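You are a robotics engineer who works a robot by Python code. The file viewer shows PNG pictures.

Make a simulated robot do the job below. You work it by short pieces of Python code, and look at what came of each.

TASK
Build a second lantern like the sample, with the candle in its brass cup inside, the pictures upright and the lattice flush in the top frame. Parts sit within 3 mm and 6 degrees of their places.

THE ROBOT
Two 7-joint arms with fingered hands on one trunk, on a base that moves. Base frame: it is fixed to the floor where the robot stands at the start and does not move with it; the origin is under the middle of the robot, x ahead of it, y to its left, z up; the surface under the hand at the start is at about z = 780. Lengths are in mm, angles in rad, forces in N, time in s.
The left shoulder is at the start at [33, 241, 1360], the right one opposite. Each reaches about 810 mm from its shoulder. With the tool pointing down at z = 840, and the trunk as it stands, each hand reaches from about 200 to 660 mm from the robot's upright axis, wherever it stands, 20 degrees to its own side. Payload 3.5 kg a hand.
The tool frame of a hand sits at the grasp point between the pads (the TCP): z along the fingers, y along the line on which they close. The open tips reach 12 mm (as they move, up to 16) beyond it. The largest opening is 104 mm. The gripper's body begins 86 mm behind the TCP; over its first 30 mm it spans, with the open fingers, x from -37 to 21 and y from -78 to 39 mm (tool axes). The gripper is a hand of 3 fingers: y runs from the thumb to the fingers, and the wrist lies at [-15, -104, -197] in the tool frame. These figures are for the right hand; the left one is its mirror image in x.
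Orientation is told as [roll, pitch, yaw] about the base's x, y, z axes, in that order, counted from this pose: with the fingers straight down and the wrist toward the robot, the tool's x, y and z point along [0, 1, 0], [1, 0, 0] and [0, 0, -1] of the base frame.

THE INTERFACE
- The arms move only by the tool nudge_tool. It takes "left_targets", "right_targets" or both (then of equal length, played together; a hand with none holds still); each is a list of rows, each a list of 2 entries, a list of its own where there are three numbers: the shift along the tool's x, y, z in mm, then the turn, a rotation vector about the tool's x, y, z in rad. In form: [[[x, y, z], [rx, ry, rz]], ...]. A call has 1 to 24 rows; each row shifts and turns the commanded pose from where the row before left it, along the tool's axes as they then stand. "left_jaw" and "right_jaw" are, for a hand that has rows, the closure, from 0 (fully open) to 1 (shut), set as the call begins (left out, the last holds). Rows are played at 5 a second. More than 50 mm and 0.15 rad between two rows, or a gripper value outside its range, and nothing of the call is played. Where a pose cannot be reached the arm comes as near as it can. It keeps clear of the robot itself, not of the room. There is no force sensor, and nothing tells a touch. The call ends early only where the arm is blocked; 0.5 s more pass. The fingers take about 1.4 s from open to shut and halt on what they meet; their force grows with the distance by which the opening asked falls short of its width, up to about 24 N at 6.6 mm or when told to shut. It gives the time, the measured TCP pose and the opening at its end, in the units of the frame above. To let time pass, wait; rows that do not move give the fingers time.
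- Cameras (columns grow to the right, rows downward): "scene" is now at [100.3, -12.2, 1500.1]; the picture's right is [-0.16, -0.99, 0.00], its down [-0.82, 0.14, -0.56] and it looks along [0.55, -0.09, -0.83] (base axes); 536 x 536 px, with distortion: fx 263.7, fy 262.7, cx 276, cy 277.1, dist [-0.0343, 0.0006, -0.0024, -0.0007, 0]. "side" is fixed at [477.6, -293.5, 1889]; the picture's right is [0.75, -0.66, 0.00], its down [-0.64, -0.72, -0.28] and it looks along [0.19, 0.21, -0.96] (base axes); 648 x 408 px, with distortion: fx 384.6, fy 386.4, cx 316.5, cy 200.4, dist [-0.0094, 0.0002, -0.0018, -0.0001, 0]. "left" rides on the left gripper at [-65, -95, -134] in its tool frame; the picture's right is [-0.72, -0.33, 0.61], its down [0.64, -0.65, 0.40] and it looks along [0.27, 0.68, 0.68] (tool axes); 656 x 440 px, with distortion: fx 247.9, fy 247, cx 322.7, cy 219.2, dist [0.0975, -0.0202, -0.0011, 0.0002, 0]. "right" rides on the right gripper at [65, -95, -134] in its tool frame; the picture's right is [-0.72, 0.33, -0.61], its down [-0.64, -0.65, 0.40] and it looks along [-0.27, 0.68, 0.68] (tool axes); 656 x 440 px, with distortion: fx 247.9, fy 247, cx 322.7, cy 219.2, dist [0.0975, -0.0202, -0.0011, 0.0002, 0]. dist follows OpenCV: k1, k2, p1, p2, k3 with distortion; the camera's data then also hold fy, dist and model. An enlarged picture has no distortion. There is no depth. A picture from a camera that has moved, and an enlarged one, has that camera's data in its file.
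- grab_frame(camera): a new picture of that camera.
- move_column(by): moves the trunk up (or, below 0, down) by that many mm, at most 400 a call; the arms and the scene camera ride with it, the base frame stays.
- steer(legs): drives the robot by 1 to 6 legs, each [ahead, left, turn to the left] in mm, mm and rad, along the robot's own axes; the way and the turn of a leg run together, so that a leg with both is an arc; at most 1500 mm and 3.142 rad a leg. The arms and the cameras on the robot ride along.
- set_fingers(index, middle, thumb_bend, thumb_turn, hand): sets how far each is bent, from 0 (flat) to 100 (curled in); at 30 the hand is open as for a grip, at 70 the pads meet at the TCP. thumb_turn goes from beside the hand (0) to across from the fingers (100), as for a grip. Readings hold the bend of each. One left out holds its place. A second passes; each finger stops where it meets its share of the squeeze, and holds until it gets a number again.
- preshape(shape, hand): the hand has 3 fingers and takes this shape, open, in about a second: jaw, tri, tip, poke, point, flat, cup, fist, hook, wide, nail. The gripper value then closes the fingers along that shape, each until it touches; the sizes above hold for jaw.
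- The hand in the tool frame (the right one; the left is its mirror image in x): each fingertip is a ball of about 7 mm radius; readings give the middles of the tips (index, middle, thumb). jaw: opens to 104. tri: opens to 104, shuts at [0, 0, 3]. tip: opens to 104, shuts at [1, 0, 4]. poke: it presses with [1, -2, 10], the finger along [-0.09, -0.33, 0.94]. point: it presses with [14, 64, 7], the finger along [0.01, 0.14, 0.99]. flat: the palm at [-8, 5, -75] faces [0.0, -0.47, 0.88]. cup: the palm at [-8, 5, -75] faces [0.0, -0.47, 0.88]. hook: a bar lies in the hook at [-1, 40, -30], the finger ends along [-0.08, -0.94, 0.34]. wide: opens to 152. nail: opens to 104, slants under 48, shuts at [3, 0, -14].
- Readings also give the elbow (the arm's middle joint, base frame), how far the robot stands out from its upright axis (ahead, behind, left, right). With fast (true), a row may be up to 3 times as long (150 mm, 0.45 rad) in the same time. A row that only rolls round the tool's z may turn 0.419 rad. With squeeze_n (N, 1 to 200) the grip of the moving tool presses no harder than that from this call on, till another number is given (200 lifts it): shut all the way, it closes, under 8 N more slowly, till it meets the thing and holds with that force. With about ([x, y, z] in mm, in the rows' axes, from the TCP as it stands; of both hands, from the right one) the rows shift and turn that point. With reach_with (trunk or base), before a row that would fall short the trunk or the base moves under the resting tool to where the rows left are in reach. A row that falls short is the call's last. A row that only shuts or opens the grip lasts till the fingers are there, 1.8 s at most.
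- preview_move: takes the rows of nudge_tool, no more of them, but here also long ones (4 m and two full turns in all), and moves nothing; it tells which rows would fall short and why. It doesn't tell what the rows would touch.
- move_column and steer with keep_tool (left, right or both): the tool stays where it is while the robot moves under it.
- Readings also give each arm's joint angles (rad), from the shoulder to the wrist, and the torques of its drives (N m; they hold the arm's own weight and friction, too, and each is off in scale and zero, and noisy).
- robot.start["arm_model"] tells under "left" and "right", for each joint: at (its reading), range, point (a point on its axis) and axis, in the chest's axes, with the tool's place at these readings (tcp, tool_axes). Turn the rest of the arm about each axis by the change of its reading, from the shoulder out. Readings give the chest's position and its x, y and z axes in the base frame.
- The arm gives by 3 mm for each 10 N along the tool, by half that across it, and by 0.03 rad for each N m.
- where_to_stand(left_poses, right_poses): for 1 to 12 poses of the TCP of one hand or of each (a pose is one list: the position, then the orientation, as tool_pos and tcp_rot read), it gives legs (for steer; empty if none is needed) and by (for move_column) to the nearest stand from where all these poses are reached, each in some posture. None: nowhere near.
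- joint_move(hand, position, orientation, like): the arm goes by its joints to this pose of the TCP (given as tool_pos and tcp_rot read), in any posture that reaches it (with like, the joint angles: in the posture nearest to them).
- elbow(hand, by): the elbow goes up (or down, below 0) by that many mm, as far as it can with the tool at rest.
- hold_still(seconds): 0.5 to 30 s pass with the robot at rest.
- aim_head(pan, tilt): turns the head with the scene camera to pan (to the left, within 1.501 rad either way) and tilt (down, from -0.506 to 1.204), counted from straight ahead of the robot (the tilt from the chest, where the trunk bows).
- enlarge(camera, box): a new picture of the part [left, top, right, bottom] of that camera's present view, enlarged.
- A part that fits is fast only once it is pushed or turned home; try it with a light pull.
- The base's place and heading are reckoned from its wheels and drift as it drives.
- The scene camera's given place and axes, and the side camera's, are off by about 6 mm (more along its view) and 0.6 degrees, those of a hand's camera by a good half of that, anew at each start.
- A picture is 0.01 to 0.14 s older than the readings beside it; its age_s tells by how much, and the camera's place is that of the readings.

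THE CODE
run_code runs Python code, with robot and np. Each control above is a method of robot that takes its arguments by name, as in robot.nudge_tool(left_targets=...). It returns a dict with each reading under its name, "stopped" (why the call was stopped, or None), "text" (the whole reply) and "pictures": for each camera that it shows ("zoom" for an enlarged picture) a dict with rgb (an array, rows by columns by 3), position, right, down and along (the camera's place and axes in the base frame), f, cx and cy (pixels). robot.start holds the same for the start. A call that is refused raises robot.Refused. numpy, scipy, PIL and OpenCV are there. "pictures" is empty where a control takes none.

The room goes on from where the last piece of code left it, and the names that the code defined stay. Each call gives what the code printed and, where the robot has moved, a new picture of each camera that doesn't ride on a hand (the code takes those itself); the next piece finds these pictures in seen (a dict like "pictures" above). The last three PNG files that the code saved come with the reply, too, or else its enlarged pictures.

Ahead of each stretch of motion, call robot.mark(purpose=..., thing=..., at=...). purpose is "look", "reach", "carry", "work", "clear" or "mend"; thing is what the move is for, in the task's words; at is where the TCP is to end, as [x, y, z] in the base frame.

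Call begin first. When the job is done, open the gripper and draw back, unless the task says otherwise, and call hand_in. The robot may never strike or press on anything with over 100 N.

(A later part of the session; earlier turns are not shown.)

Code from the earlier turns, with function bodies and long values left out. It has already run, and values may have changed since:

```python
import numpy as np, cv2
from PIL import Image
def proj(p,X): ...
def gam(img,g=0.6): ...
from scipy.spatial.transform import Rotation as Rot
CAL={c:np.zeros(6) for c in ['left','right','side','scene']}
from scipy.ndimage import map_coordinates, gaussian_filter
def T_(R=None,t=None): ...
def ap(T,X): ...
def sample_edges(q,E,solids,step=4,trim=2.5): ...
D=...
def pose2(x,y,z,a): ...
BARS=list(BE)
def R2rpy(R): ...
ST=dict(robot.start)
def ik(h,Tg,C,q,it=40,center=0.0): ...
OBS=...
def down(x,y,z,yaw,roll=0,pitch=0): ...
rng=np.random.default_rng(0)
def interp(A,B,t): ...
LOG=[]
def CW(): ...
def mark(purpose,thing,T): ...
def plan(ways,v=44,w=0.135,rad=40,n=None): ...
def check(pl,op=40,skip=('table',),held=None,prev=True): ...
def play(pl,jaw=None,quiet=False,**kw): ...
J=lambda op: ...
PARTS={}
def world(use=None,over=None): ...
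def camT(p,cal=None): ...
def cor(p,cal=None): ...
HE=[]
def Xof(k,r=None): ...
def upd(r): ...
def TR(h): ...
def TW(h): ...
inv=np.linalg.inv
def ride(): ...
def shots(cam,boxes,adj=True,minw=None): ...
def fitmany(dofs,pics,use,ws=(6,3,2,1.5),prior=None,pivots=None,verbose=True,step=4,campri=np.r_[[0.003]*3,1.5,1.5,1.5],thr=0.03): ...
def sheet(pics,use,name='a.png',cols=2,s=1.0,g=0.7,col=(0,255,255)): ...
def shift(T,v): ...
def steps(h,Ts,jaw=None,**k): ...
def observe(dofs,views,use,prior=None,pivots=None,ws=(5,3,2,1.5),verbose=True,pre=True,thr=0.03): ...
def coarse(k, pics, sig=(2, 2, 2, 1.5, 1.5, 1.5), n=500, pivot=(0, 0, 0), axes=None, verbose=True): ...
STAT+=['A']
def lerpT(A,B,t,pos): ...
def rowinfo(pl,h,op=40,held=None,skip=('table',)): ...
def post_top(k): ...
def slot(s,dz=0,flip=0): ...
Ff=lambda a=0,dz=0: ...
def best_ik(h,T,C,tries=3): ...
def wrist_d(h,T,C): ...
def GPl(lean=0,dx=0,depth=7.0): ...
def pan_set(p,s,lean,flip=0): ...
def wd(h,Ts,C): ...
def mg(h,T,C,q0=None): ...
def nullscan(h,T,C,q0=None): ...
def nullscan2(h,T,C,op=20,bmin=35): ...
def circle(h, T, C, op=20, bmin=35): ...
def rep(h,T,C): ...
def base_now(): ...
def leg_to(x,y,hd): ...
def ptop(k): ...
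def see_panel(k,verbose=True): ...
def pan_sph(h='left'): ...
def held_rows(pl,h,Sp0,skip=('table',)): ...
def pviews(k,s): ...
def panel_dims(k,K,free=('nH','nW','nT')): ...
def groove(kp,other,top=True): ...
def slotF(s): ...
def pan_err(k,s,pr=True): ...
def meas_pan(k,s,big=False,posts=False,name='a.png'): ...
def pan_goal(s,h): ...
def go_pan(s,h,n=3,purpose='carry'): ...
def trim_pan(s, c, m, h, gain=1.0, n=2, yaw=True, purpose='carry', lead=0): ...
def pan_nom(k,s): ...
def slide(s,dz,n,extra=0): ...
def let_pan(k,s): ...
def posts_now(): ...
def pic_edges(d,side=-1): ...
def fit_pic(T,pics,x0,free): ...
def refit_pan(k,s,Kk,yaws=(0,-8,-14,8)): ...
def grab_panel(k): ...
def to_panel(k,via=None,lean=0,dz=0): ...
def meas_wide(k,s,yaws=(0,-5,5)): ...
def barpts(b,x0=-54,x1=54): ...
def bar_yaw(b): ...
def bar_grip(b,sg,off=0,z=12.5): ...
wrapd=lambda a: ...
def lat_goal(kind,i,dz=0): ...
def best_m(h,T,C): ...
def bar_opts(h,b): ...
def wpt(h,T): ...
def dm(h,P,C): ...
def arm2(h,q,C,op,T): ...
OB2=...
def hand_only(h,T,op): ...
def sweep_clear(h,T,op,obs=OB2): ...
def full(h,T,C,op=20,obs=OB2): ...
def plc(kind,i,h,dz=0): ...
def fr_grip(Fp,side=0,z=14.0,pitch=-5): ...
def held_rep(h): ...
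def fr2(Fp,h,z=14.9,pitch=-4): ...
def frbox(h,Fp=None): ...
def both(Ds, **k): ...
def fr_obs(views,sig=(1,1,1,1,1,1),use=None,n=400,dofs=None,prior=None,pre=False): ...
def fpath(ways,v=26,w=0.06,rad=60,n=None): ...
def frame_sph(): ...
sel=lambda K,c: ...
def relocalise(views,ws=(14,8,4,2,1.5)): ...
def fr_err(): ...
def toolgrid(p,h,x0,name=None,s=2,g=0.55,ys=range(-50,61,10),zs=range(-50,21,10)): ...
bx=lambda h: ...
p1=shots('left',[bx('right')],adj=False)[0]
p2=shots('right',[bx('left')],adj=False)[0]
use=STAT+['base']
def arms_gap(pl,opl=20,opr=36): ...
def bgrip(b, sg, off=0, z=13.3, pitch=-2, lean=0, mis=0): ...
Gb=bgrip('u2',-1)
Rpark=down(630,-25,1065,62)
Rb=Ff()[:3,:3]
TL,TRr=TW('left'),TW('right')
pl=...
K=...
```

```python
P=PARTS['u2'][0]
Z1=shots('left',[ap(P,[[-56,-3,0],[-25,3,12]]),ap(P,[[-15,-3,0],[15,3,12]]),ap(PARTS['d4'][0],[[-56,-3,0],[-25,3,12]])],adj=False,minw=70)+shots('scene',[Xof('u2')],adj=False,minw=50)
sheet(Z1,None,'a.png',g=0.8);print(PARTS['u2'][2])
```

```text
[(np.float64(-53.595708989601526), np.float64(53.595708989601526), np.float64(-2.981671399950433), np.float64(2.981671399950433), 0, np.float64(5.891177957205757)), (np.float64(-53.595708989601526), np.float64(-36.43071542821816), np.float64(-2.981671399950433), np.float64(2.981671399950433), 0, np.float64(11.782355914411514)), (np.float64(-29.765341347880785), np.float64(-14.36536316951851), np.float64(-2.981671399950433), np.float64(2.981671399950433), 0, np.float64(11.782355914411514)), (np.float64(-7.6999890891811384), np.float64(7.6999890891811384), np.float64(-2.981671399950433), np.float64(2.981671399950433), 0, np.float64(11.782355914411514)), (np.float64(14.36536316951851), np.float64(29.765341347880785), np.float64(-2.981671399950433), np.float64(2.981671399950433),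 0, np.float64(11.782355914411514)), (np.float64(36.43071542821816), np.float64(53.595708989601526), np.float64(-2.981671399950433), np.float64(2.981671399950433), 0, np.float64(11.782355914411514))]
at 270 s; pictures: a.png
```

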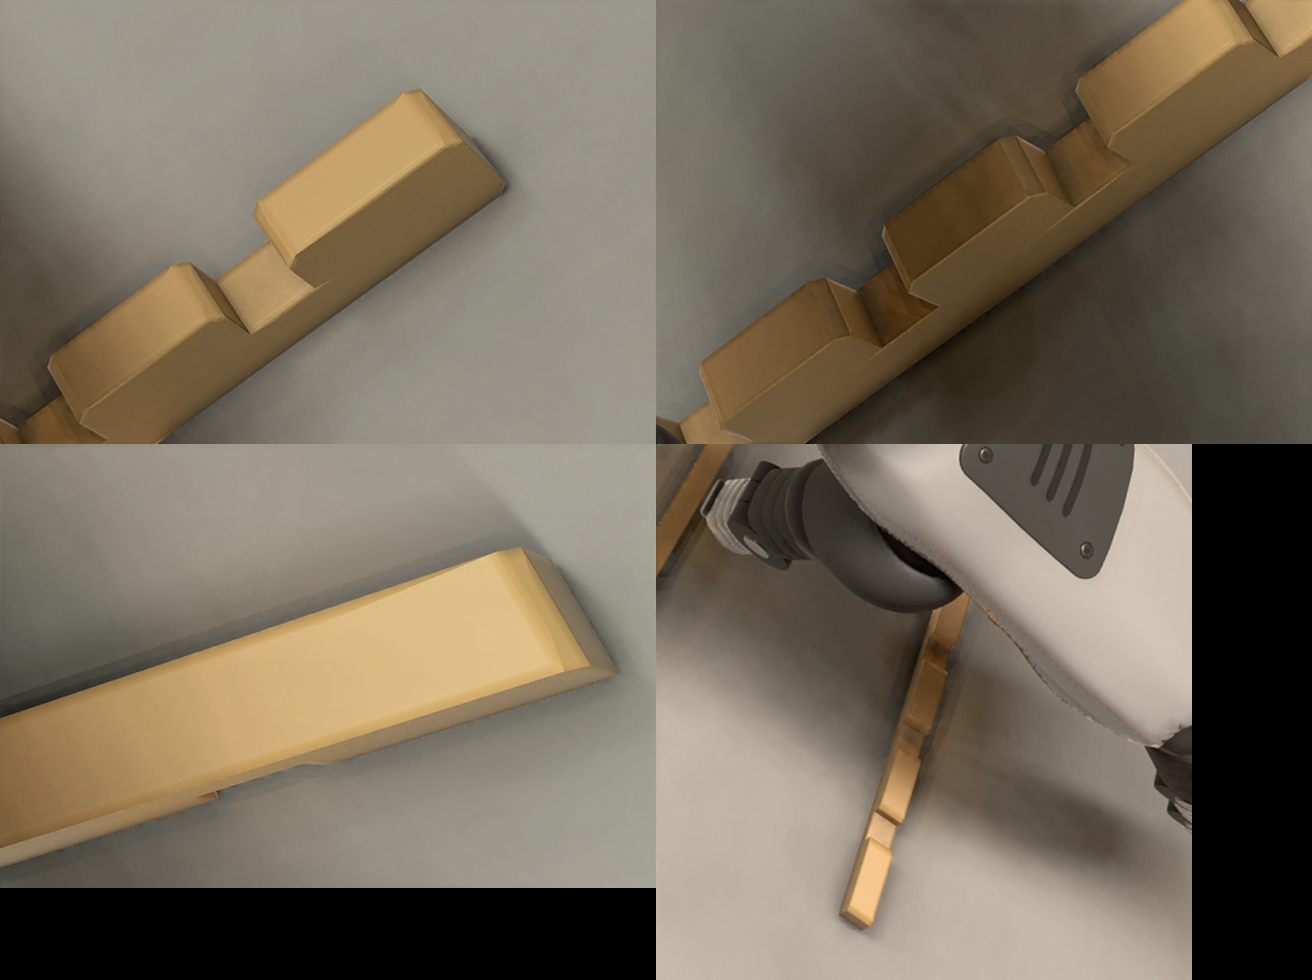

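```python
def tips_in(k,h='left'):
    t=ap(inv(PARTS[k][0])@TW(h),np.array(ST[h+'_fingertips']));return t[[0,2]].round(1).tolist()
Gb=bgrip('u2',-1,z=13.0);T0=TW('left');mark('reach','lattice bar',Gb)
steps('left',[interp(T0,Gb,s) for s in (0.12,0.35,0.62,0.86,1.0)],jaw=J(18),squeeze_n=4)
K=observe({'u2':'xyc'},{'left':['u2','rack','d4',ap(PARTS['u2'][0],[[-20,-15,0],[20,15,20]])],'side':['u2']},use,prior={'u2':0.2})
print('TW',TW('left')[:3,3],'TR',TR('left')[:3,3],'goal',Gb[:3,3],'tips',tips_in('u2'),ST['left_fingertips'],ST['left_bend'])
sheet([sel(K,'left')[0],sel(K,'left')[-1]],use,'a.png')
```

```text
left at [396.64  80.2  794.39] [   0.07   -1.95 -102.21] err [ 0.49 -2.63  2.45] [ 0.04 -0.07  0.02] open 23.0 elb [425.0, 426.3, 1132.2]
  le:339/392(0.51) le:283/298(0.24) le:289/547(0.18) le:339/406(0.58) si:260/264(0.44)
  u2.x=0.01(0.05)  u2.y=0.21(0.05)  u2.c=-0.24(0.07)
   left adj [-0.13  0.08  0.04] [-0.01 -1.69  0.03] sd 0.26
TW [395.05  82.27 794.37] TR [396.64  80.2  794.39] goal [396.15  82.84 791.94] tips [[-0.1, -17.5, 11.6], [-1.8, 24.1, 11.3]] [[0.7, 16.4, 4.4], [8.7, -4.8, -47.1], [-0.8, -25.2, 3.3]] [61.0, 93.0, 59.0, 100.0]
at 272 s; pictures: scene, side, a.png
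```

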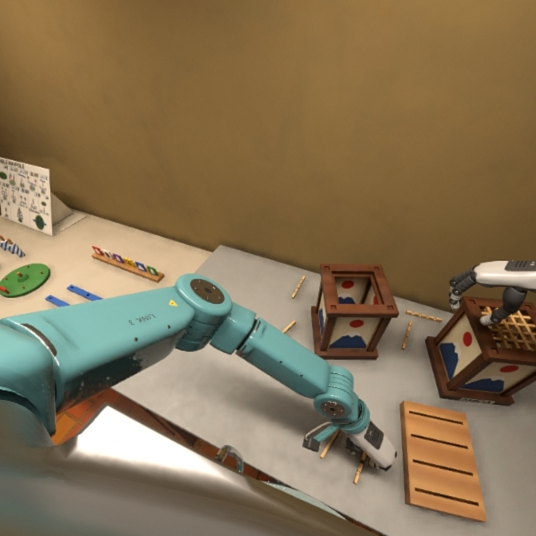

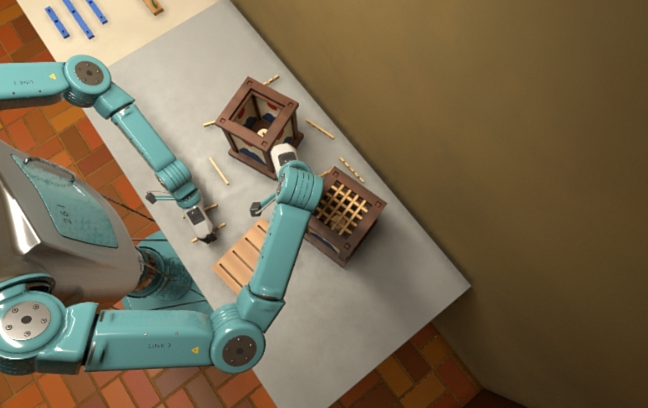

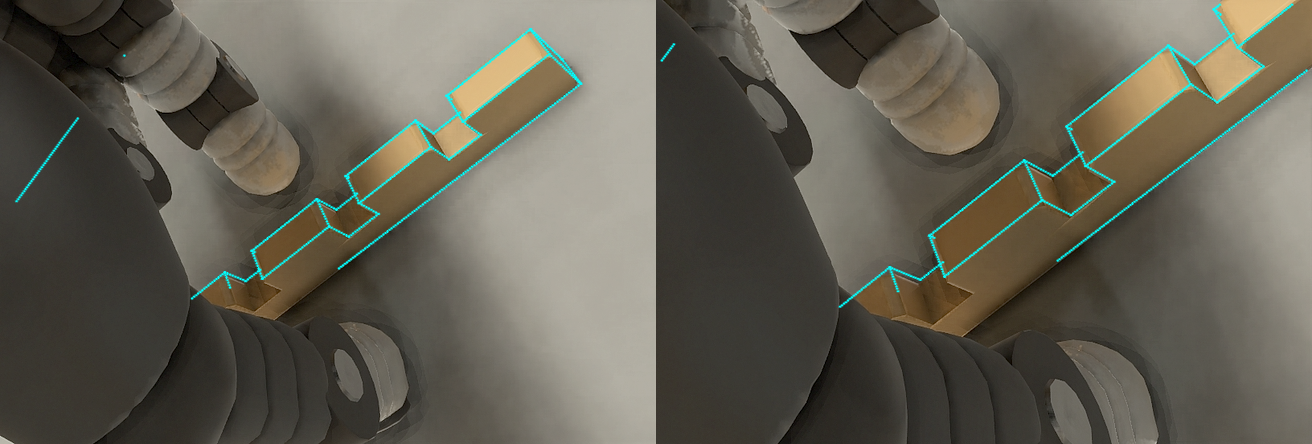

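```python
r=robot.grab_frame(camera='left');print({k:r[k] for k in r if k.startswith('left')or k=='time_s'})
Z1=shots('scene',[ap(TW('left'),[[0,-40,-20],[0,40,15],[30,0,0],[-30,0,0]])],adj=False,minw=45)+shots('left',[ap(TW('left'),[[0,-35,-5],[0,-10,15],[12,-20,0],[-12,-20,0]])],adj=False,minw=70)
sheet(Z1,None,'a.png',g=0.7)
```

```text
{}
at 272 s; pictures: a.png
```

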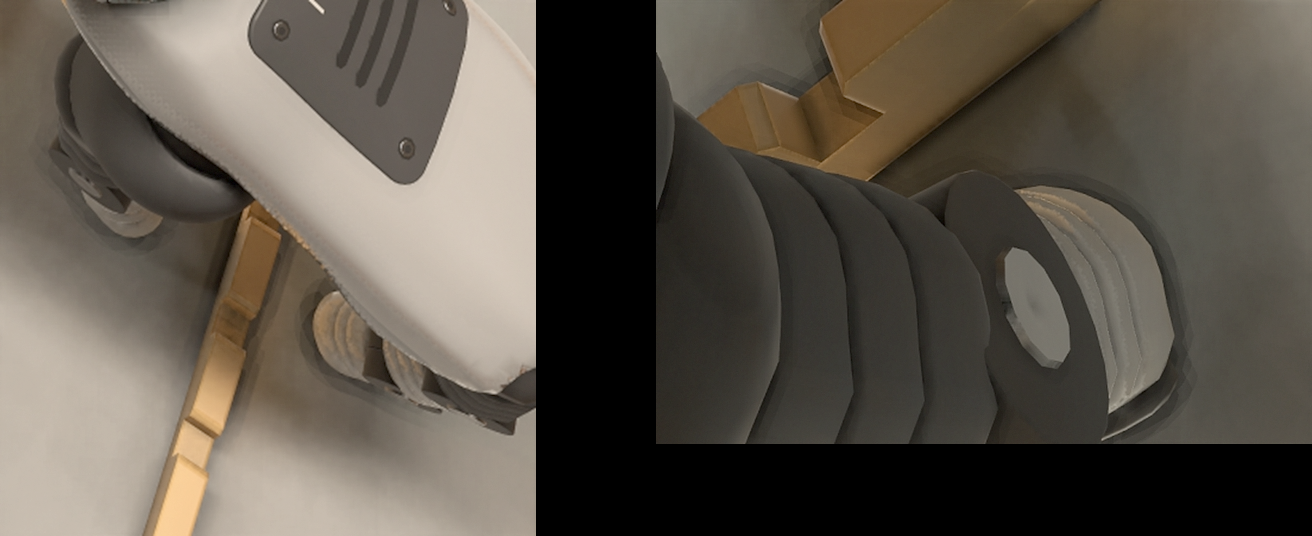

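```python
def rot_about(T,axis,deg,pt=None):
    pt=T[:3,3] if pt is None else np.array(pt,float);R=Rot.from_rotvec(np.radians(deg)*np.array(axis,float)).as_matrix();return T_(R,pt-R@pt)@T
T0=TW('left');T1=T0.copy();T1[:3,:3]=bgrip('u2',-1,pitch=0)[:3,:3];T1=shift(T1,[0.3,0,2.6])
steps('left',[T1,T1],jaw=J(14))
bx_=lambda b:ap(PARTS[b][0],[[-20,-15,0],[20,15,20]])
K=observe({'u2':'xyc'},{'left':['u2','rack','d4',bx_('u2')],'side':['u2'],'scene':['u2','rack']},use,prior={'u2':0.2})
print('TW',TW('left')[:3,3],'TR',TR('left')[:3,3],'tips',tips_in('u2'),ST['left_fingertips'],ST['left_bend'])
sheet([sel(K,'left')[0],sel(K,'left')[-1]],use,'a.png')
```

```text
left at [396.65  81.9  794.79] [   0.18   -0.4  -102.73] err [ 1.31 -0.36 -2.17] [-0.43 -0.09 -0.25] open 17.9 elb [424.7, 422.8, 1133.7]
  le:300/378(0.86) le:225/295(0.53) le:126/535(0.27) le:300/392(0.74) si:259/266(0.42) sc:551/573(0.14) sc:693/722(0.10)
  u2.x=0.09(0.09)  u2.y=-0.17(0.05)  u2.c=0.27(0.07)
   left adj [ 0.02 -0.33 -0.35] [-0.49 -1.8  -3.51] sd 0.33
   scene adj [0.02 0.02 0.06] [ 0.39 -0.62 -0.41] sd 0.55
TW [394.98  84.12 798.56] TR [396.65  81.9  794.79] tips [[-2.0, -12.9, 15.3], [-1.8, 19.0, 16.4]] [[-0.5, 13.8, 4.5], [8.4, -4.0, -48.6], [-0.4, -18.1, 3.0]] [65.0, 93.0, 62.0, 100.0]
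at 273 s; pictures: scene, side, a.png
```

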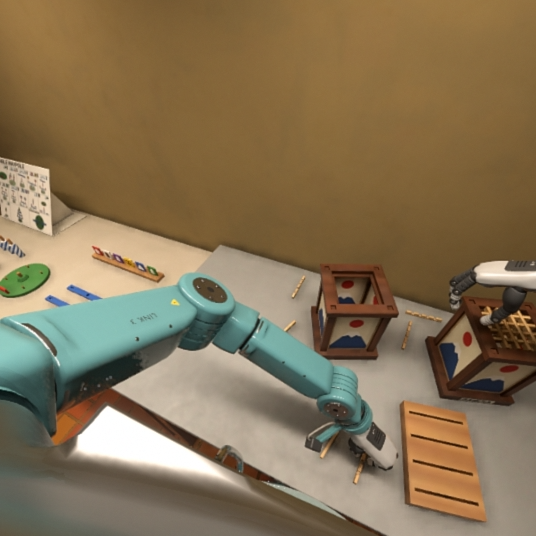

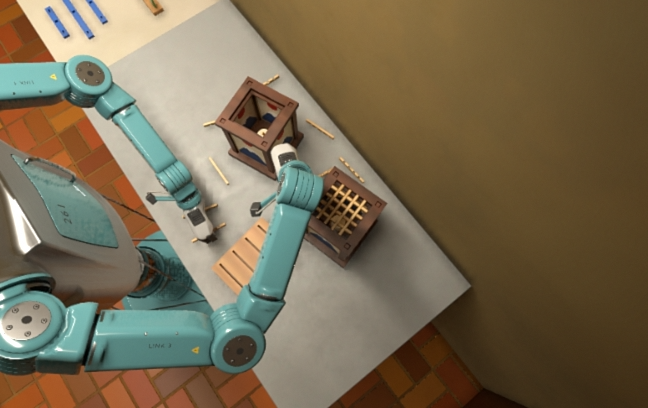

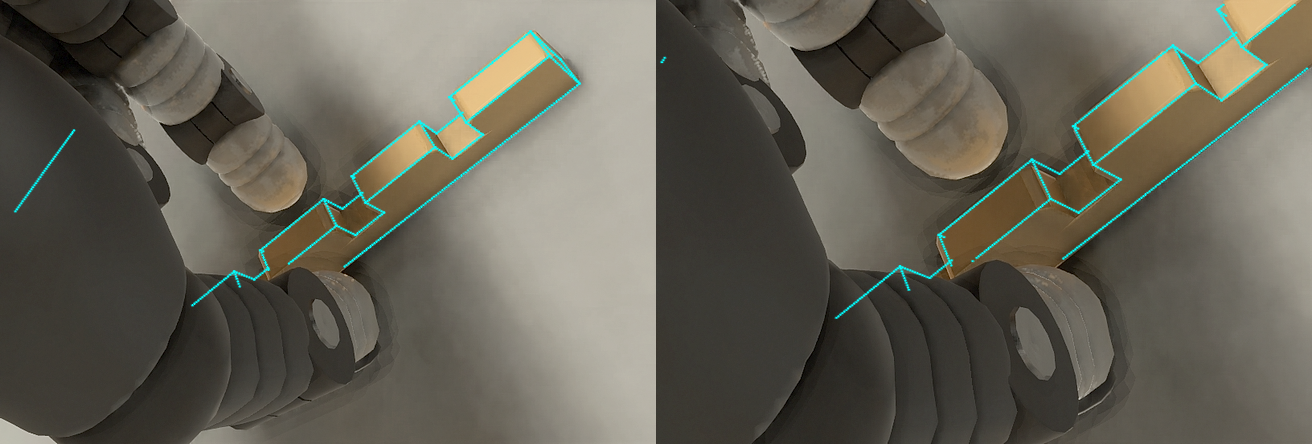

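```python
def bar_model2(kind,L=None,w=None,h=None,p=None,nw=None,c=1.2):
    L=L or D['bl'];w=w or D['bwid'];h=h or D['bh'];p=p or D['pitch'];nw=nw or D['nw']
    pr=[(-L/2,c),(-L/2+c,0),(L/2-c,0),(L/2,c),(L/2,h-c),(L/2-c,h)]
    for n in (1.5*p,0.5*p,-0.5*p,-1.5*p): pr+=[(n+nw/2+c,h),(n+nw/2,h-c),(n+nw/2,h/2),(n-nw/2,h/2),(n-nw/2,h-c),(n-nw/2-c,h)]
    pr+=[(-L/2+c,h),(-L/2,h-c)]
    f=(lambda z:z) if kind=='u' else (lambda z:h-z);E=[]
    for a,b in zip(pr,pr[1:]+pr[:1]):
        for y in(-w/2,w/2): E.append(((a[0],y,f(a[1])),(b[0],y,f(b[1]))))
        E.append(((a[0],-w/2,f(a[1])),(a[0],w/2,f(a[1]))))
    xs=[-L/2]+[x for n in(-1.5*p,-0.5*p,0.5*p,1.5*p) for x in(n-nw/2,n+nw/2)]+[L/2]
    B=[(-L/2+c,L/2-c,0,h/2),(-L/2,L/2,c,h/2)]
    for a,b in zip(xs[0::2],xs[1::2]): B+=[(a+c,b-c,h/2,h),(a,b,h/2,h-c)]
    return np.array(E,float),[(a,b,-w/2,w/2,min(f(z0),f(z1)),max(f(z0),f(z1))) for a,b,z0,z1 in B]
OLDB={b:list(PARTS[b]) for b in BARS}
for b in BARS:
    e,s_=bar_model2(b[0]);PARTS[b][1]=e;PARTS[b][2]=s_
K=shots('left',[Xof('u2'),Xof('d4'),Xof('rack')],adj=False)+shots('side',[Xof('d4')],adj=False)+shots('scene',[np.r_[Xof('d4'),Xof('u2')]],adj=False)
sheet(K,use,'a.png')
```

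```text
at 273 s; pictures: a.png
```

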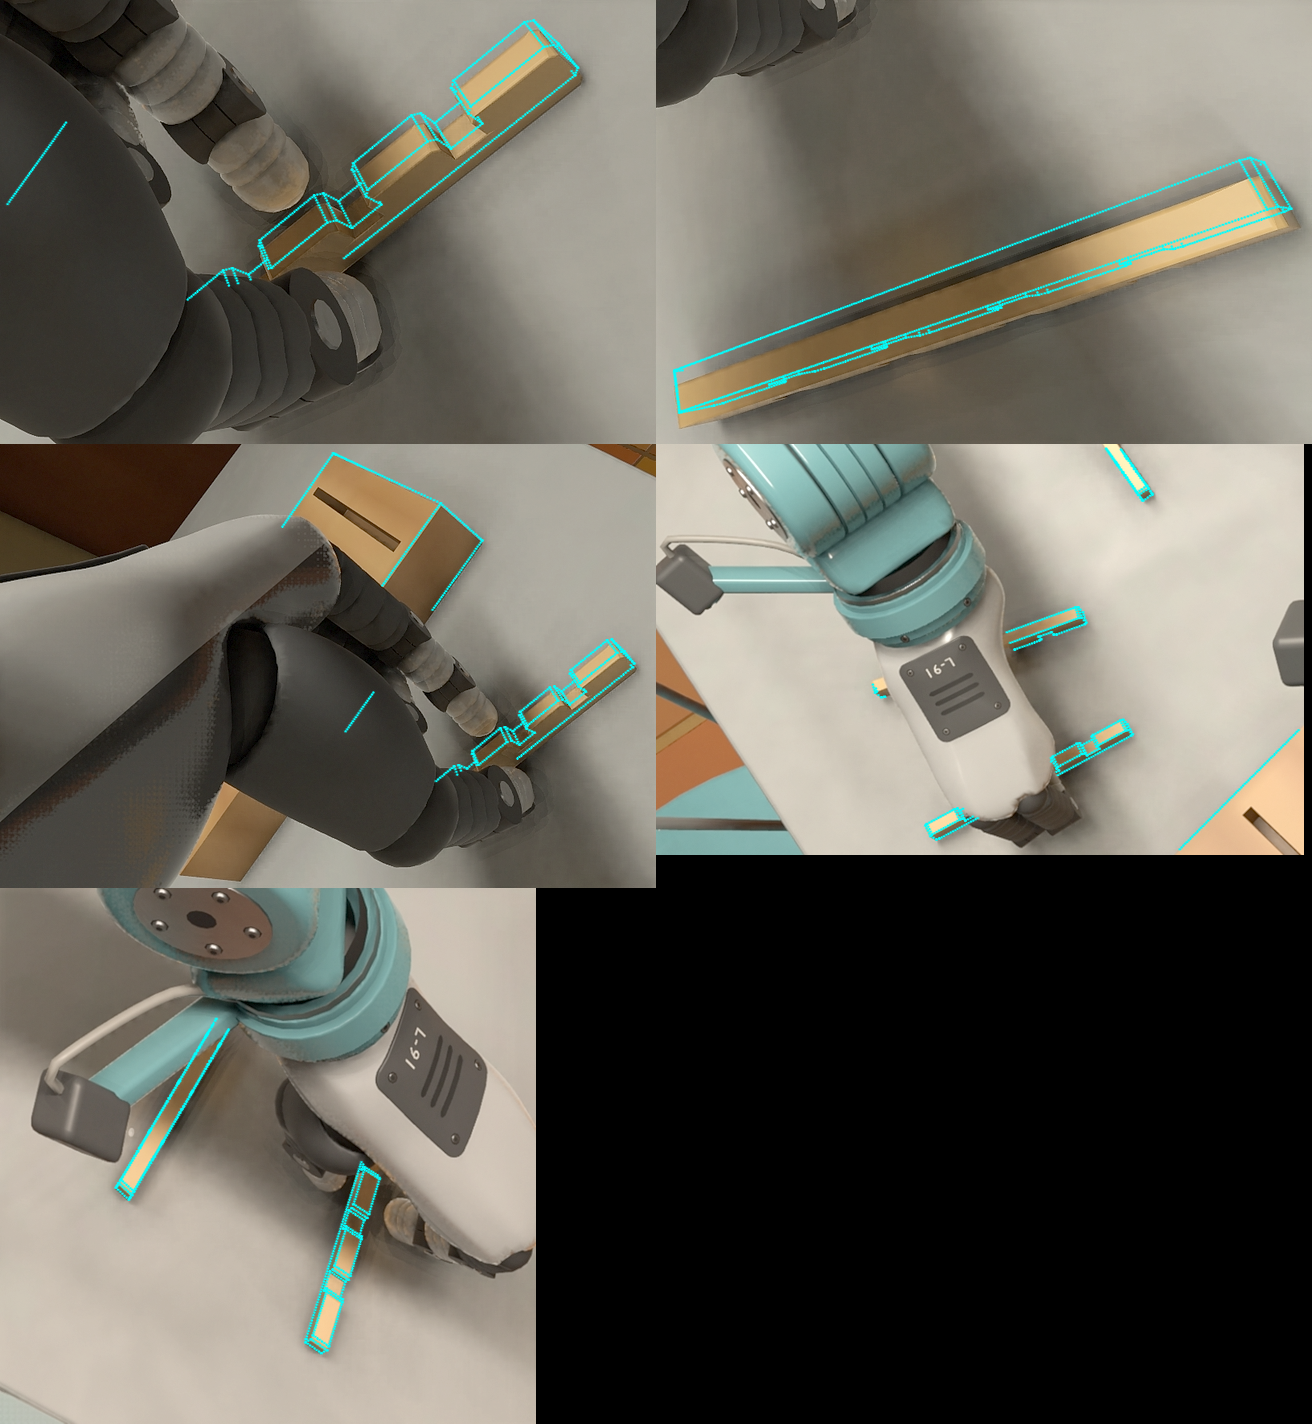

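```python
def grads(p):
    if '_gr' not in p:
        im=np.asarray(p['rgb'],float).mean(2);p['_gr']={}
        for s in (3.0,1.5):
            m=gaussian_filter(im,8)+12;p['_gr'][s]=[gaussian_filter(im,s,order=o)*s/m for o in ((0,1),(1,0))]
    return p['_gr']
def coarse_cam(ps,use,sig=np.r_[[0.003]*3,2,2,2],n=700,verbose=False):
    key=ps[0]['adj'];E,So=world(use);data=[]
    for p in ps:
        q=cor(p);idx,ts,uv,nn=sample_edges(q,E,So,step=9)
        if len(idx)<3: continue
        data.append((p,grads(p),E[idx,0]*(1-ts[:,None])+E[idx,1]*ts[:,None],nn))
    if not data: return
    c0=CAL[key].copy()
    def score(v,s):
        CAL[key]=c0+v;T=camT(ps[0]);tot=0;N=0
        for p,gr,X,nn in data:
            q=dict(p);q['position']=T[:3,3];q['right'],q['down'],q['along']=(T[:3,:3]@p['_rel']).T
            uv=proj(q,X);g=[map_coordinates(a,[uv[:,1],uv[:,0]],order=1,mode='constant') for a in gr[s]]
            tot+=np.sqrt(np.minimum(np.abs(g[0]*nn[:,0]+g[1]*nn[:,1]),0.12)).sum();N+=len(X)
        return tot/N-0.001*((v/sig)**2).sum()
    R0=camT(ps[0])[:3,:3]
    for p,_,_,_ in data: p['_rel']=R0.T@camT(p)[:3,:3]
    V=rng.normal(0,1,(n,6))*sig;V[0]=0
    for it,s in enumerate((3.0,3.0,1.5,1.5,1.5)):
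        sc=np.array([score(v,s) for v in V]);o=np.argsort(-sc)[:12];best=V[o[0]];bs=sc[o[0]]
        V=np.r_[V[o],V[rng.choice(o,n//3)]+rng.normal(0,1,(n//3,6))*sig*0.35*0.65**it]
    if verbose: print('  cam',ps[0]['cam'],np.degrees(best[:3]),best[3:],'score %.3f from %.3f'%(bs,score(np.zeros(6),1.5)))
    CAL[key]=c0+best
```

```text
at 273 s; pictures: none, as the robot has not moved
```

```python
def obs2(dofs,views,use,prior=None,pivots=None,ws=(3,2,1.5),held=None,sig=(1,1,1,3,2,2),pivot=(0,0,11),verbose=True,camsig=None):
    ride();K=[]
    for cam,boxes in views.items():
        ps=shots(cam,[Xof(b) if isinstance(b,str) else b for b in boxes]);K+=ps
        if ps and cam!='side':
            u=[x for x in use if x!=held]
            coarse_cam(ps,u,verbose=False,**({'sig':camsig} if camsig is not None else {}))
    if held:
        fitmany({},[p for p in K if p['cam']!='side'],[x for x in use if x!=held],ws=(3,2),verbose=False,step=6);ride()
        coarse(held,K,sig=sig,pivot=pivot,n=600,verbose=verbose)
    fitmany(dofs,K,use,prior=prior,pivots=pivots,ws=ws,verbose=verbose)
    return K
HE[:]=HE[:-4]
K=obs2({'u2':'xyc','d4':'xyc'},{'left':['u2','rack','d4',bx_('u2')],'side':['u2','d4'],'scene':['u2','rack','d4']},use,prior={'u2':0.3,'d4':0.3})
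print('TW',TW('left')[:3,3],'TR',TR('left')[:3,3],'tips',tips_in('u2'),ST['left_fingertips'],ST['left_bend'])
sheet(sel(K,'left'),use,'a.png')
```

```text
le:362/413(0.38) le:278/301(0.18) le:555/580(0.19) le:387/436(0.43) si:297/308(0.32) si:309/320(0.26) sc:618/647(0.13) sc:691/722(0.10) sc:369/396(0.16)
  u2.x=-0.13(0.06)  u2.y=-0.18(0.04)  u2.c=-0.14(0.05)  d4.x=-0.15(0.08)  d4.y=-0.10(0.05)  d4.c=0.01(0.04)
   left adj [ 0.05 -0.02 -0.11] [-0.21 -1.44  1.8 ] sd 0.20
   scene adj [0.05 0.04 0.01] [ 0.1   0.2  -0.26] sd 0.57
TW [395.12  80.88 794.22] TR [396.65  81.9  794.79] tips [[-1.2, -15.8, 10.9], [-0.9, 16.1, 12.1]] [[-0.5, 13.8, 4.5], [8.4, -4.0, -48.6], [-0.4, -18.1, 3.0]] [65.0, 93.0, 62.0, 100.0]
at 273 s; pictures: a.png
```

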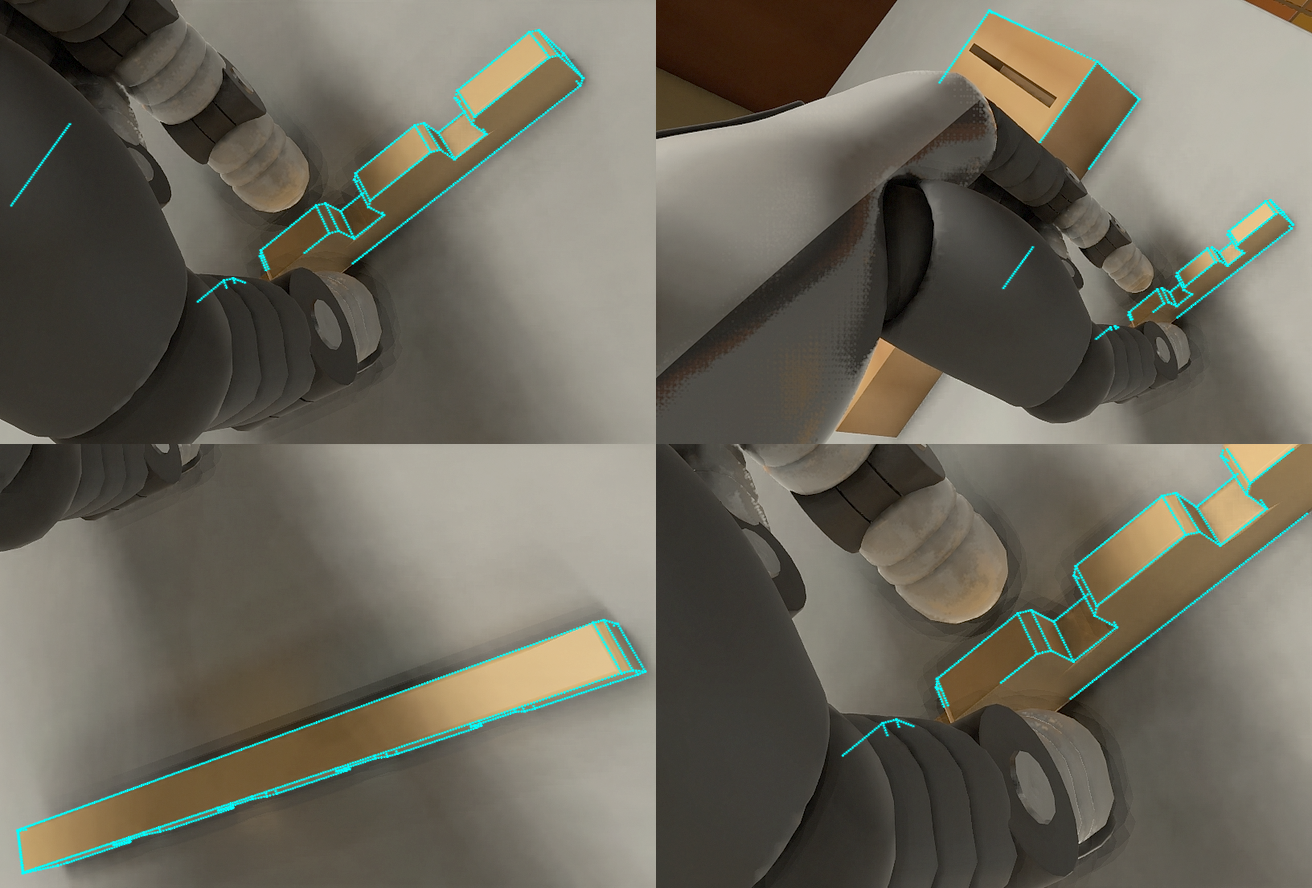

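```python
T0=TW('left');steps('left',[shift(T0,[0.7,0,0.9])],squeeze_n=6)
K=obs2({'u2':'xyc'},{'left':['u2','rack','d4',bx_('u2')],'side':['u2'],'scene':['u2','rack']},use,prior={'u2':0.2},verbose=False)
print('TW',TW('left')[:3,3],'TR',TR('left')[:3,3],'tips',tips_in('u2'),ST['left_fingertips'],ST['left_bend'],ST['left_joint torques'])
print([L['left_joint torques'] for L in LOG[-5:]])
sheet([sel(K,'left')[0],sel(K,'left')[-1]],use,'a.png')
```

```text
left at [396.75  82.   794.89] [   0.18   -0.4  -102.73] err [ 0.94  1.12 -0.22] [ 0.   -0.07  0.01] open 15.4 elb [424.7, 422.8, 1133.7]
TW [395.27  80.81 794.2 ] TR [396.75  82.   794.89] tips [[-1.5, -11.9, 13.4], [-1.1, 9.5, 13.0]] [[-1.2, 9.9, 1.9], [9.0, -3.1, -49.8], [-0.9, -11.5, 2.2]] [70.0, 95.0, 65.0, 100.0] [10.08, -2.27, 4.77, 1.18, 0.21, 0.33, 0.12]
[[10.4, -1.58, 5.25, 1.85, 0.09, 0.4, 0.18], [10.56, -1.77, 5.03, 1.3, 0.2, 0.35, 0.14], [9.69, -1.96, 4.22, 1.27, 0.13, 0.31, 0.11], [10.33, -2.14, 4.89, 1.32, 0.24, 0.38, 0.11], [10.08, -2.27, 4.77, 1.18, 0.21, 0.33, 0.12]]
at 274 s; pictures: scene, side, a.png
```

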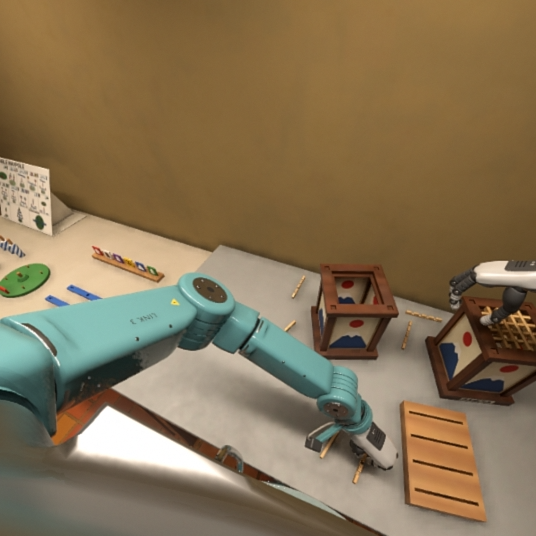

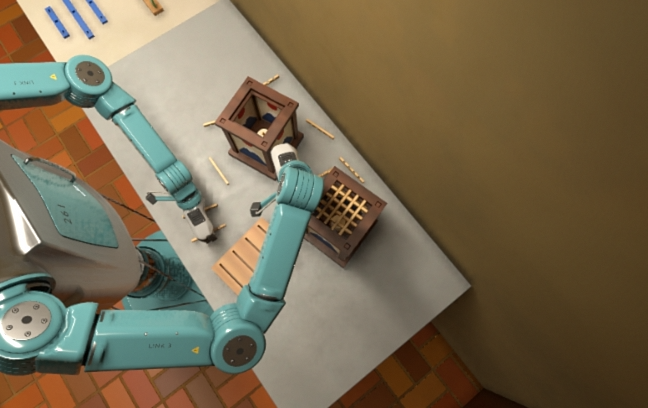

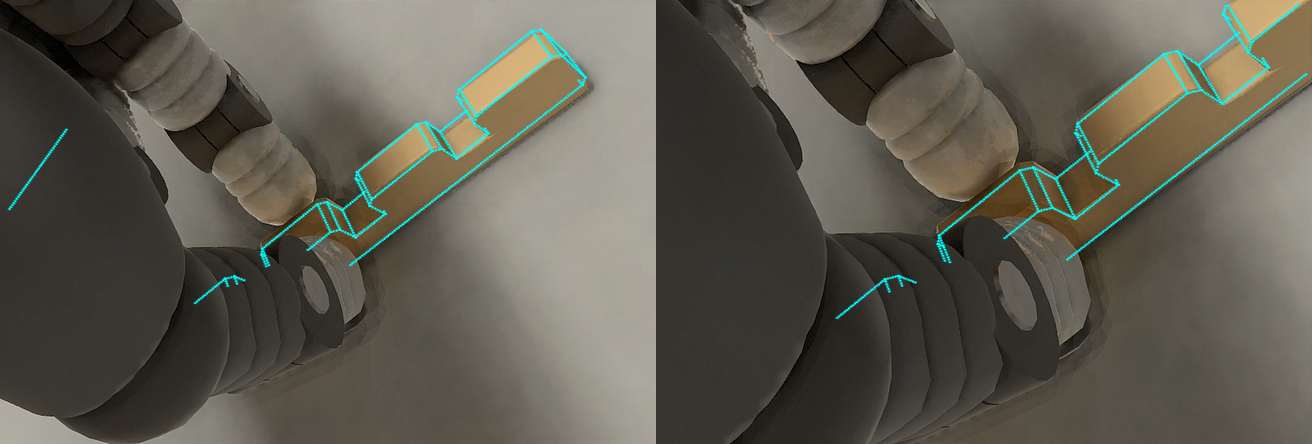

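```python
def pose_str(k,ref=None):
    P=PARTS[k][0] if ref is None else inv(ref)@PARTS[k][0]
    return '%s at %s rpy %s'%(k,P[:3,3].round(2),np.degrees(Rot.from_matrix(P[:3,:3]).as_euler('xyz')).round(2))
P_u2=PARTS['u2'][0].copy()
VB={'left':['u2','rack','d4',bx_('u2')],'side':['u2'],'scene':['u2','rack']}
K=obs2({'u2':'xyzabc'},VB,use,prior={'u2':3,'u2.a':8},held='u2',sig=(0.7,1,0.5,6,0.7,1.5),pivot=(0,0,6),pivots={'u2':(0,0,6)})
print(pose_str('u2',P_u2),tips_in('u2'))
Z1=shots('scene',[ap(TW('left'),[[0,-40,-20],[0,40,15],[30,0,0],[-30,0,0]])],adj=False,minw=45)
sheet([sel(K,'left')[0],sel(K,'left')[-1],sel(K,'scene')[0],sel(K,'side')[0]],use,'a.png');sheet(Z1,None,'b.png',cols=1,s=1.5)
```

```text
coarse u2 [ 0.04 -0.71 -0.09  7.2  -0.35 -2.27] score 0.261 from 0.214
  le:329/401(0.37) le:281/305(0.18) le:554/580(0.20) le:366/423(0.35) si:287/295(0.45) sc:580/597(0.15) sc:695/722(0.09)
  u2.x=-0.09(0.05)  u2.y=0.10(0.05)  u2.z=0.32(0.11)  u2.a=-0.25(0.17)  u2.b=0.23(0.16)  u2.c=0.09(0.08)
   left adj [ 0.03 -0.04 -0.08] [-0.21 -1.57  1.87] sd 0.30
   scene adj [0.04 0.04 0.02] [ 0.26 -0.04 -0.27] sd 0.55
u2 at [-0.04  0.09  0.27] rpy [ 6.91 -0.04 -2.19] [[-1.0, -10.3, 14.6], [-1.5, 10.9, 11.6]]
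at 274 s; pictures: a.png, b.png
```

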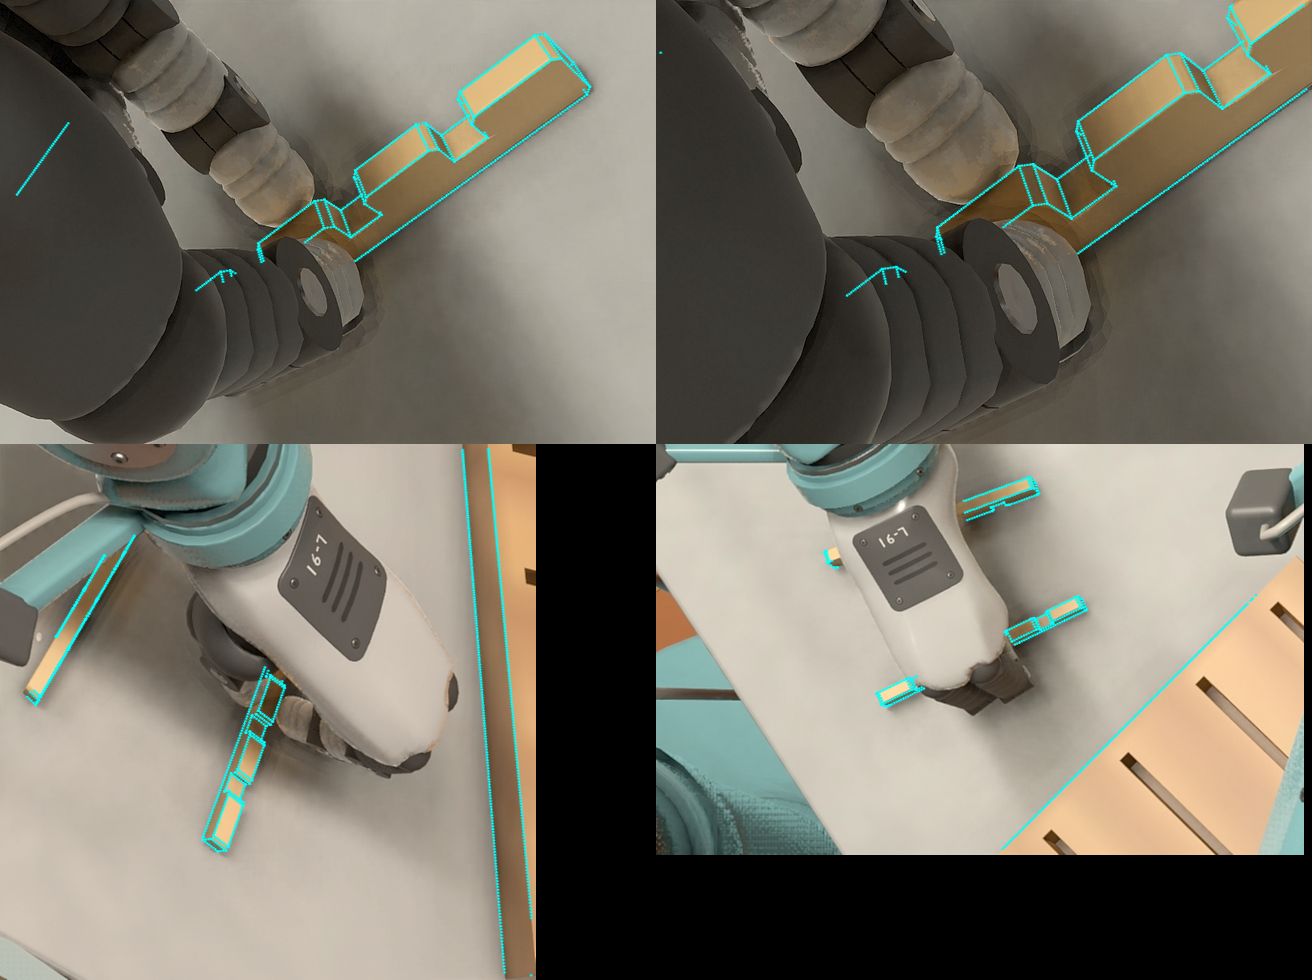

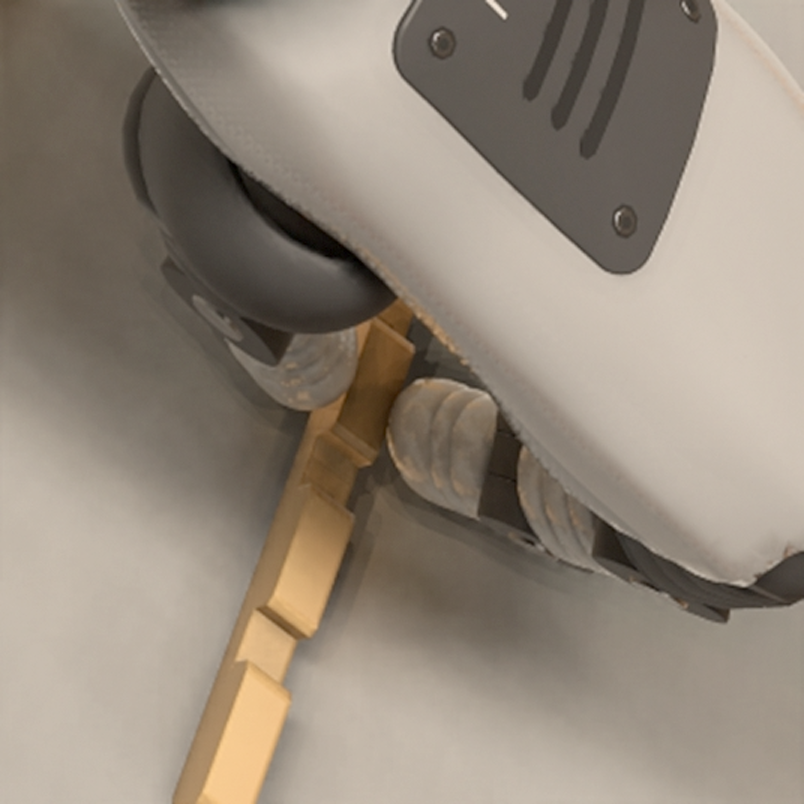

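```python
r=upd(robot.hold_still(seconds=0.5));print(r['text'][:700])
K=obs2({'u2':'xyzabc'},VB,use,prior={'u2':3,'u2.a':8},held='u2',sig=(0.7,1,0.5,6,0.7,1.5),pivot=(0,0,6),pivots={'u2':(0,0,6)},verbose=False)
print(pose_str('u2',P_u2),tips_in('u2'))
p=shots('left',[ap(TW('left'),[[0,-25,-15],[0,30,15],[12,0,0],[-12,0,0]])],adj=False,minw=70)[0]
q=cor(p);im=cv2.resize(gam(p['rgb'],0.6),None,fx=2,fy=2,interpolation=cv2.INTER_CUBIC)
for t,rr in zip(np.array(ST['left_fingertips'])[[0,2]],(7,7.5)):
    X=ap(TR('left'),[t]);u=proj(q,X)[0]*2;dv=X[0]-q['position'];cv2.circle(im,(int(u[0]),int(u[1])),int(2*rr*q['f']/(dv@q['along'])),(255,0,0),1)
Image.fromarray(im).save('a.png')
```

```text
time_s: 274.2
left_tool_pos: [400.1, 83.3, 794.7]
left_tcp_rot: [0.003, -0.007, -1.786]
left_opening: 11.0
left_shape: tip
left_bend: [63.0, 93.0, 66.0, 100.0]
left_fingertips: [[-1.8, 14.4, 3.7], [8.4, -4.1, -47.1], [-0.3, -15.4, 2.9]]
left_joint angles: [1.056, 0.063, -1.99, 1.381, 1.232, -0.447, -0.319]
left_joint torques: [10.27, -2.57, 4.77, 1.16, 0.22, 0.33, 0.12]
left_elbow: [424.7, 422.8, 1133.7]
right_tool_pos: [635.3, -21.4, 1066.0]
right_tcp_rot: [-0.005, -0.004, 1.092]
right_opening: 37.3
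right_shape: jaw
right_bend: [55.0, 55.0, 55.0, 100.0]
right_fingertips: [[6.2, 26.3, 4.9], [-10.9, 25.4, 3.3], [-0.1, -26.5, 3.4]]
right_joint angles: [0.974, 0.698, -0.696, 1.564, 1.391, -1.37
u2 at [-0.02  0.07 -0.11] rpy [ 0.53 -0.08 -2.18] [[-1.4, -16.4, 11.9], [-1.0, 13.5, 12.2]]
at 274 s; pictures: scene, side, a.png
```

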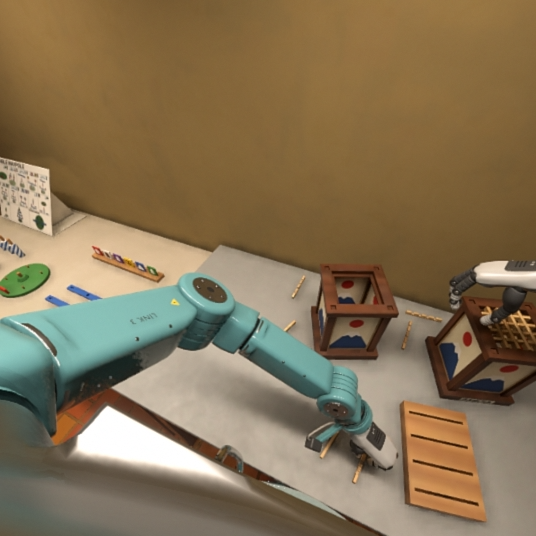

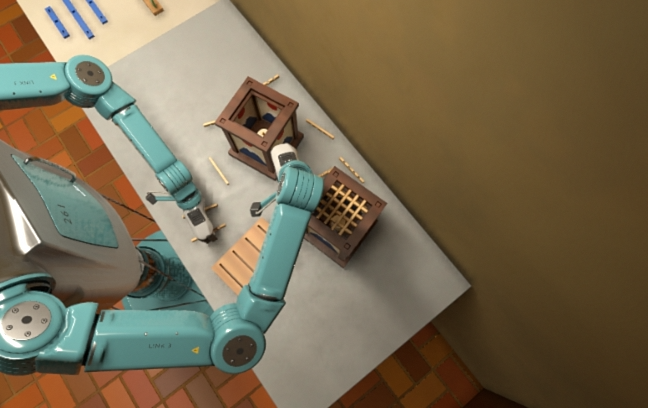

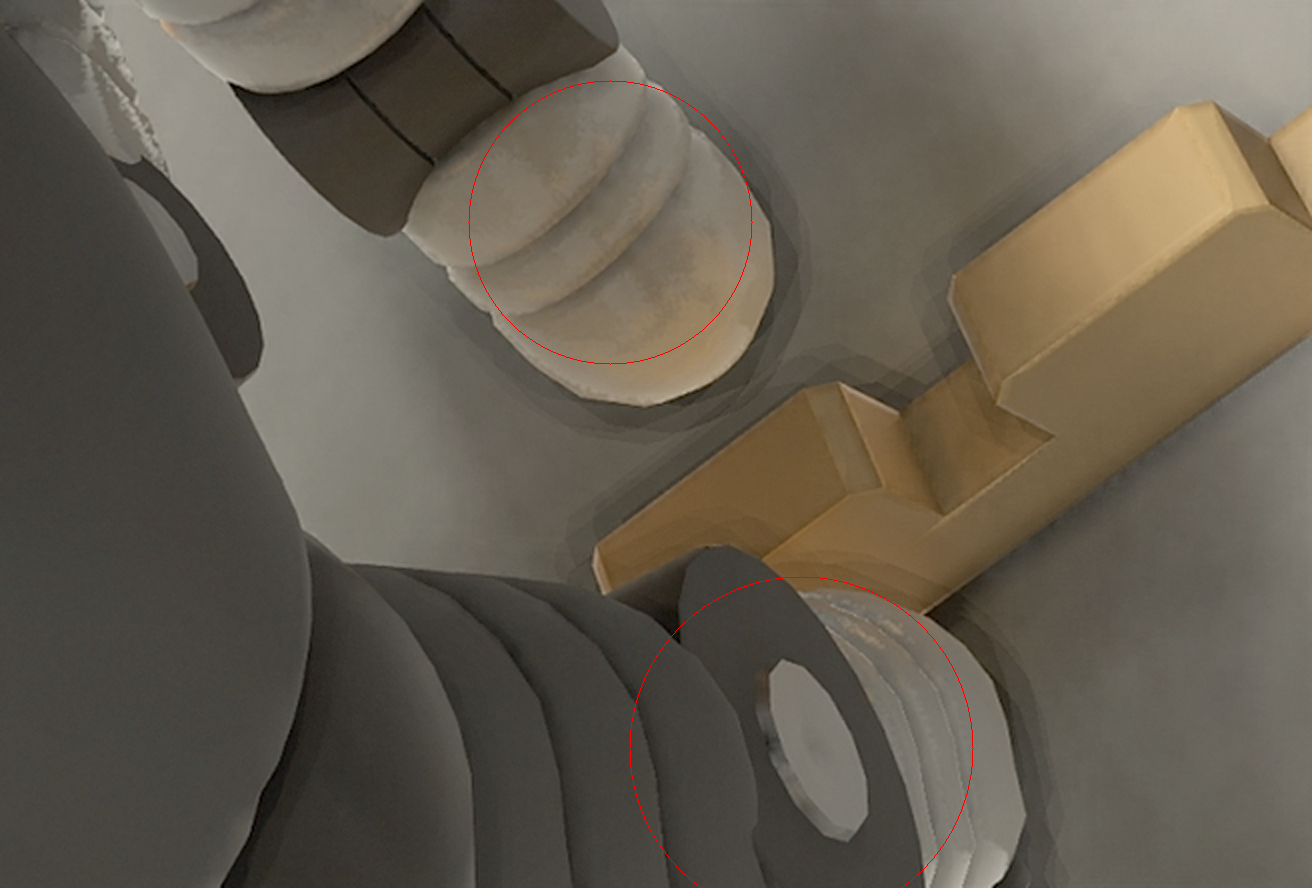

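```python
T0=TW('left');Rb=PARTS['u2'][0][:3,:3];T1=shift(rot_about(T0,T0[:3,0],1.5),Rb@[0.5,2.0,0]);mark('reach','lattice bar',T1)
print(np.degrees(R2rpy(T1[:3,:3])),ap(inv(PARTS['u2'][0])@T1,[[0,10,3.8],[0,-10.7,3]]))
steps('left',[T1,T1])
P=PARTS['u2'][0];PARTS['u2'][0]=pose2(P[0,3],P[1,3],D['zt'],bar_yaw('u2'));P_u2=PARTS['u2'][0].copy()
K=obs2({'u2':'xyc'},VB,use,prior={'u2':0.3},verbose=False)
print('TW',TW('left')[:3,3],'tips',tips_in('u2'),ST['left_fingertips'],ST['left_bend'],'closed tips',ap(inv(PARTS['u2'][0])@TW('left'),[[0,9.5,3.8],[0,-11,3]]))
sheet([sel(K,'left')[0],sel(K,'left')[-1]],use,'a.png')
```

```text
[   0.17    1.05 -102.71] [[ 0.69 -9.82 11.5 ]
 [-0.06 10.85 12.49]]
left at [398.66  82.69 796.59] [  -0.16    1.2  -102.67] err [2.44 0.04 2.37] [0.22 0.29 0.05] open 11.0 elb [426.5, 419.3, 1136.0]
TW [396.66  81.68 795.45] tips [[-0.3, -15.2, 12.6], [0.1, 14.6, 13.9]] [[-1.8, 14.4, 3.7], [8.4, -4.1, -47.1], [-0.3, -15.4, 2.9]] [63.0, 93.0, 66.0, 100.0] closed tips [[  1.36 -10.22  12.54]
 [  0.61  10.25  13.7 ]]
at 275 s; pictures: scene, side, a.png
```

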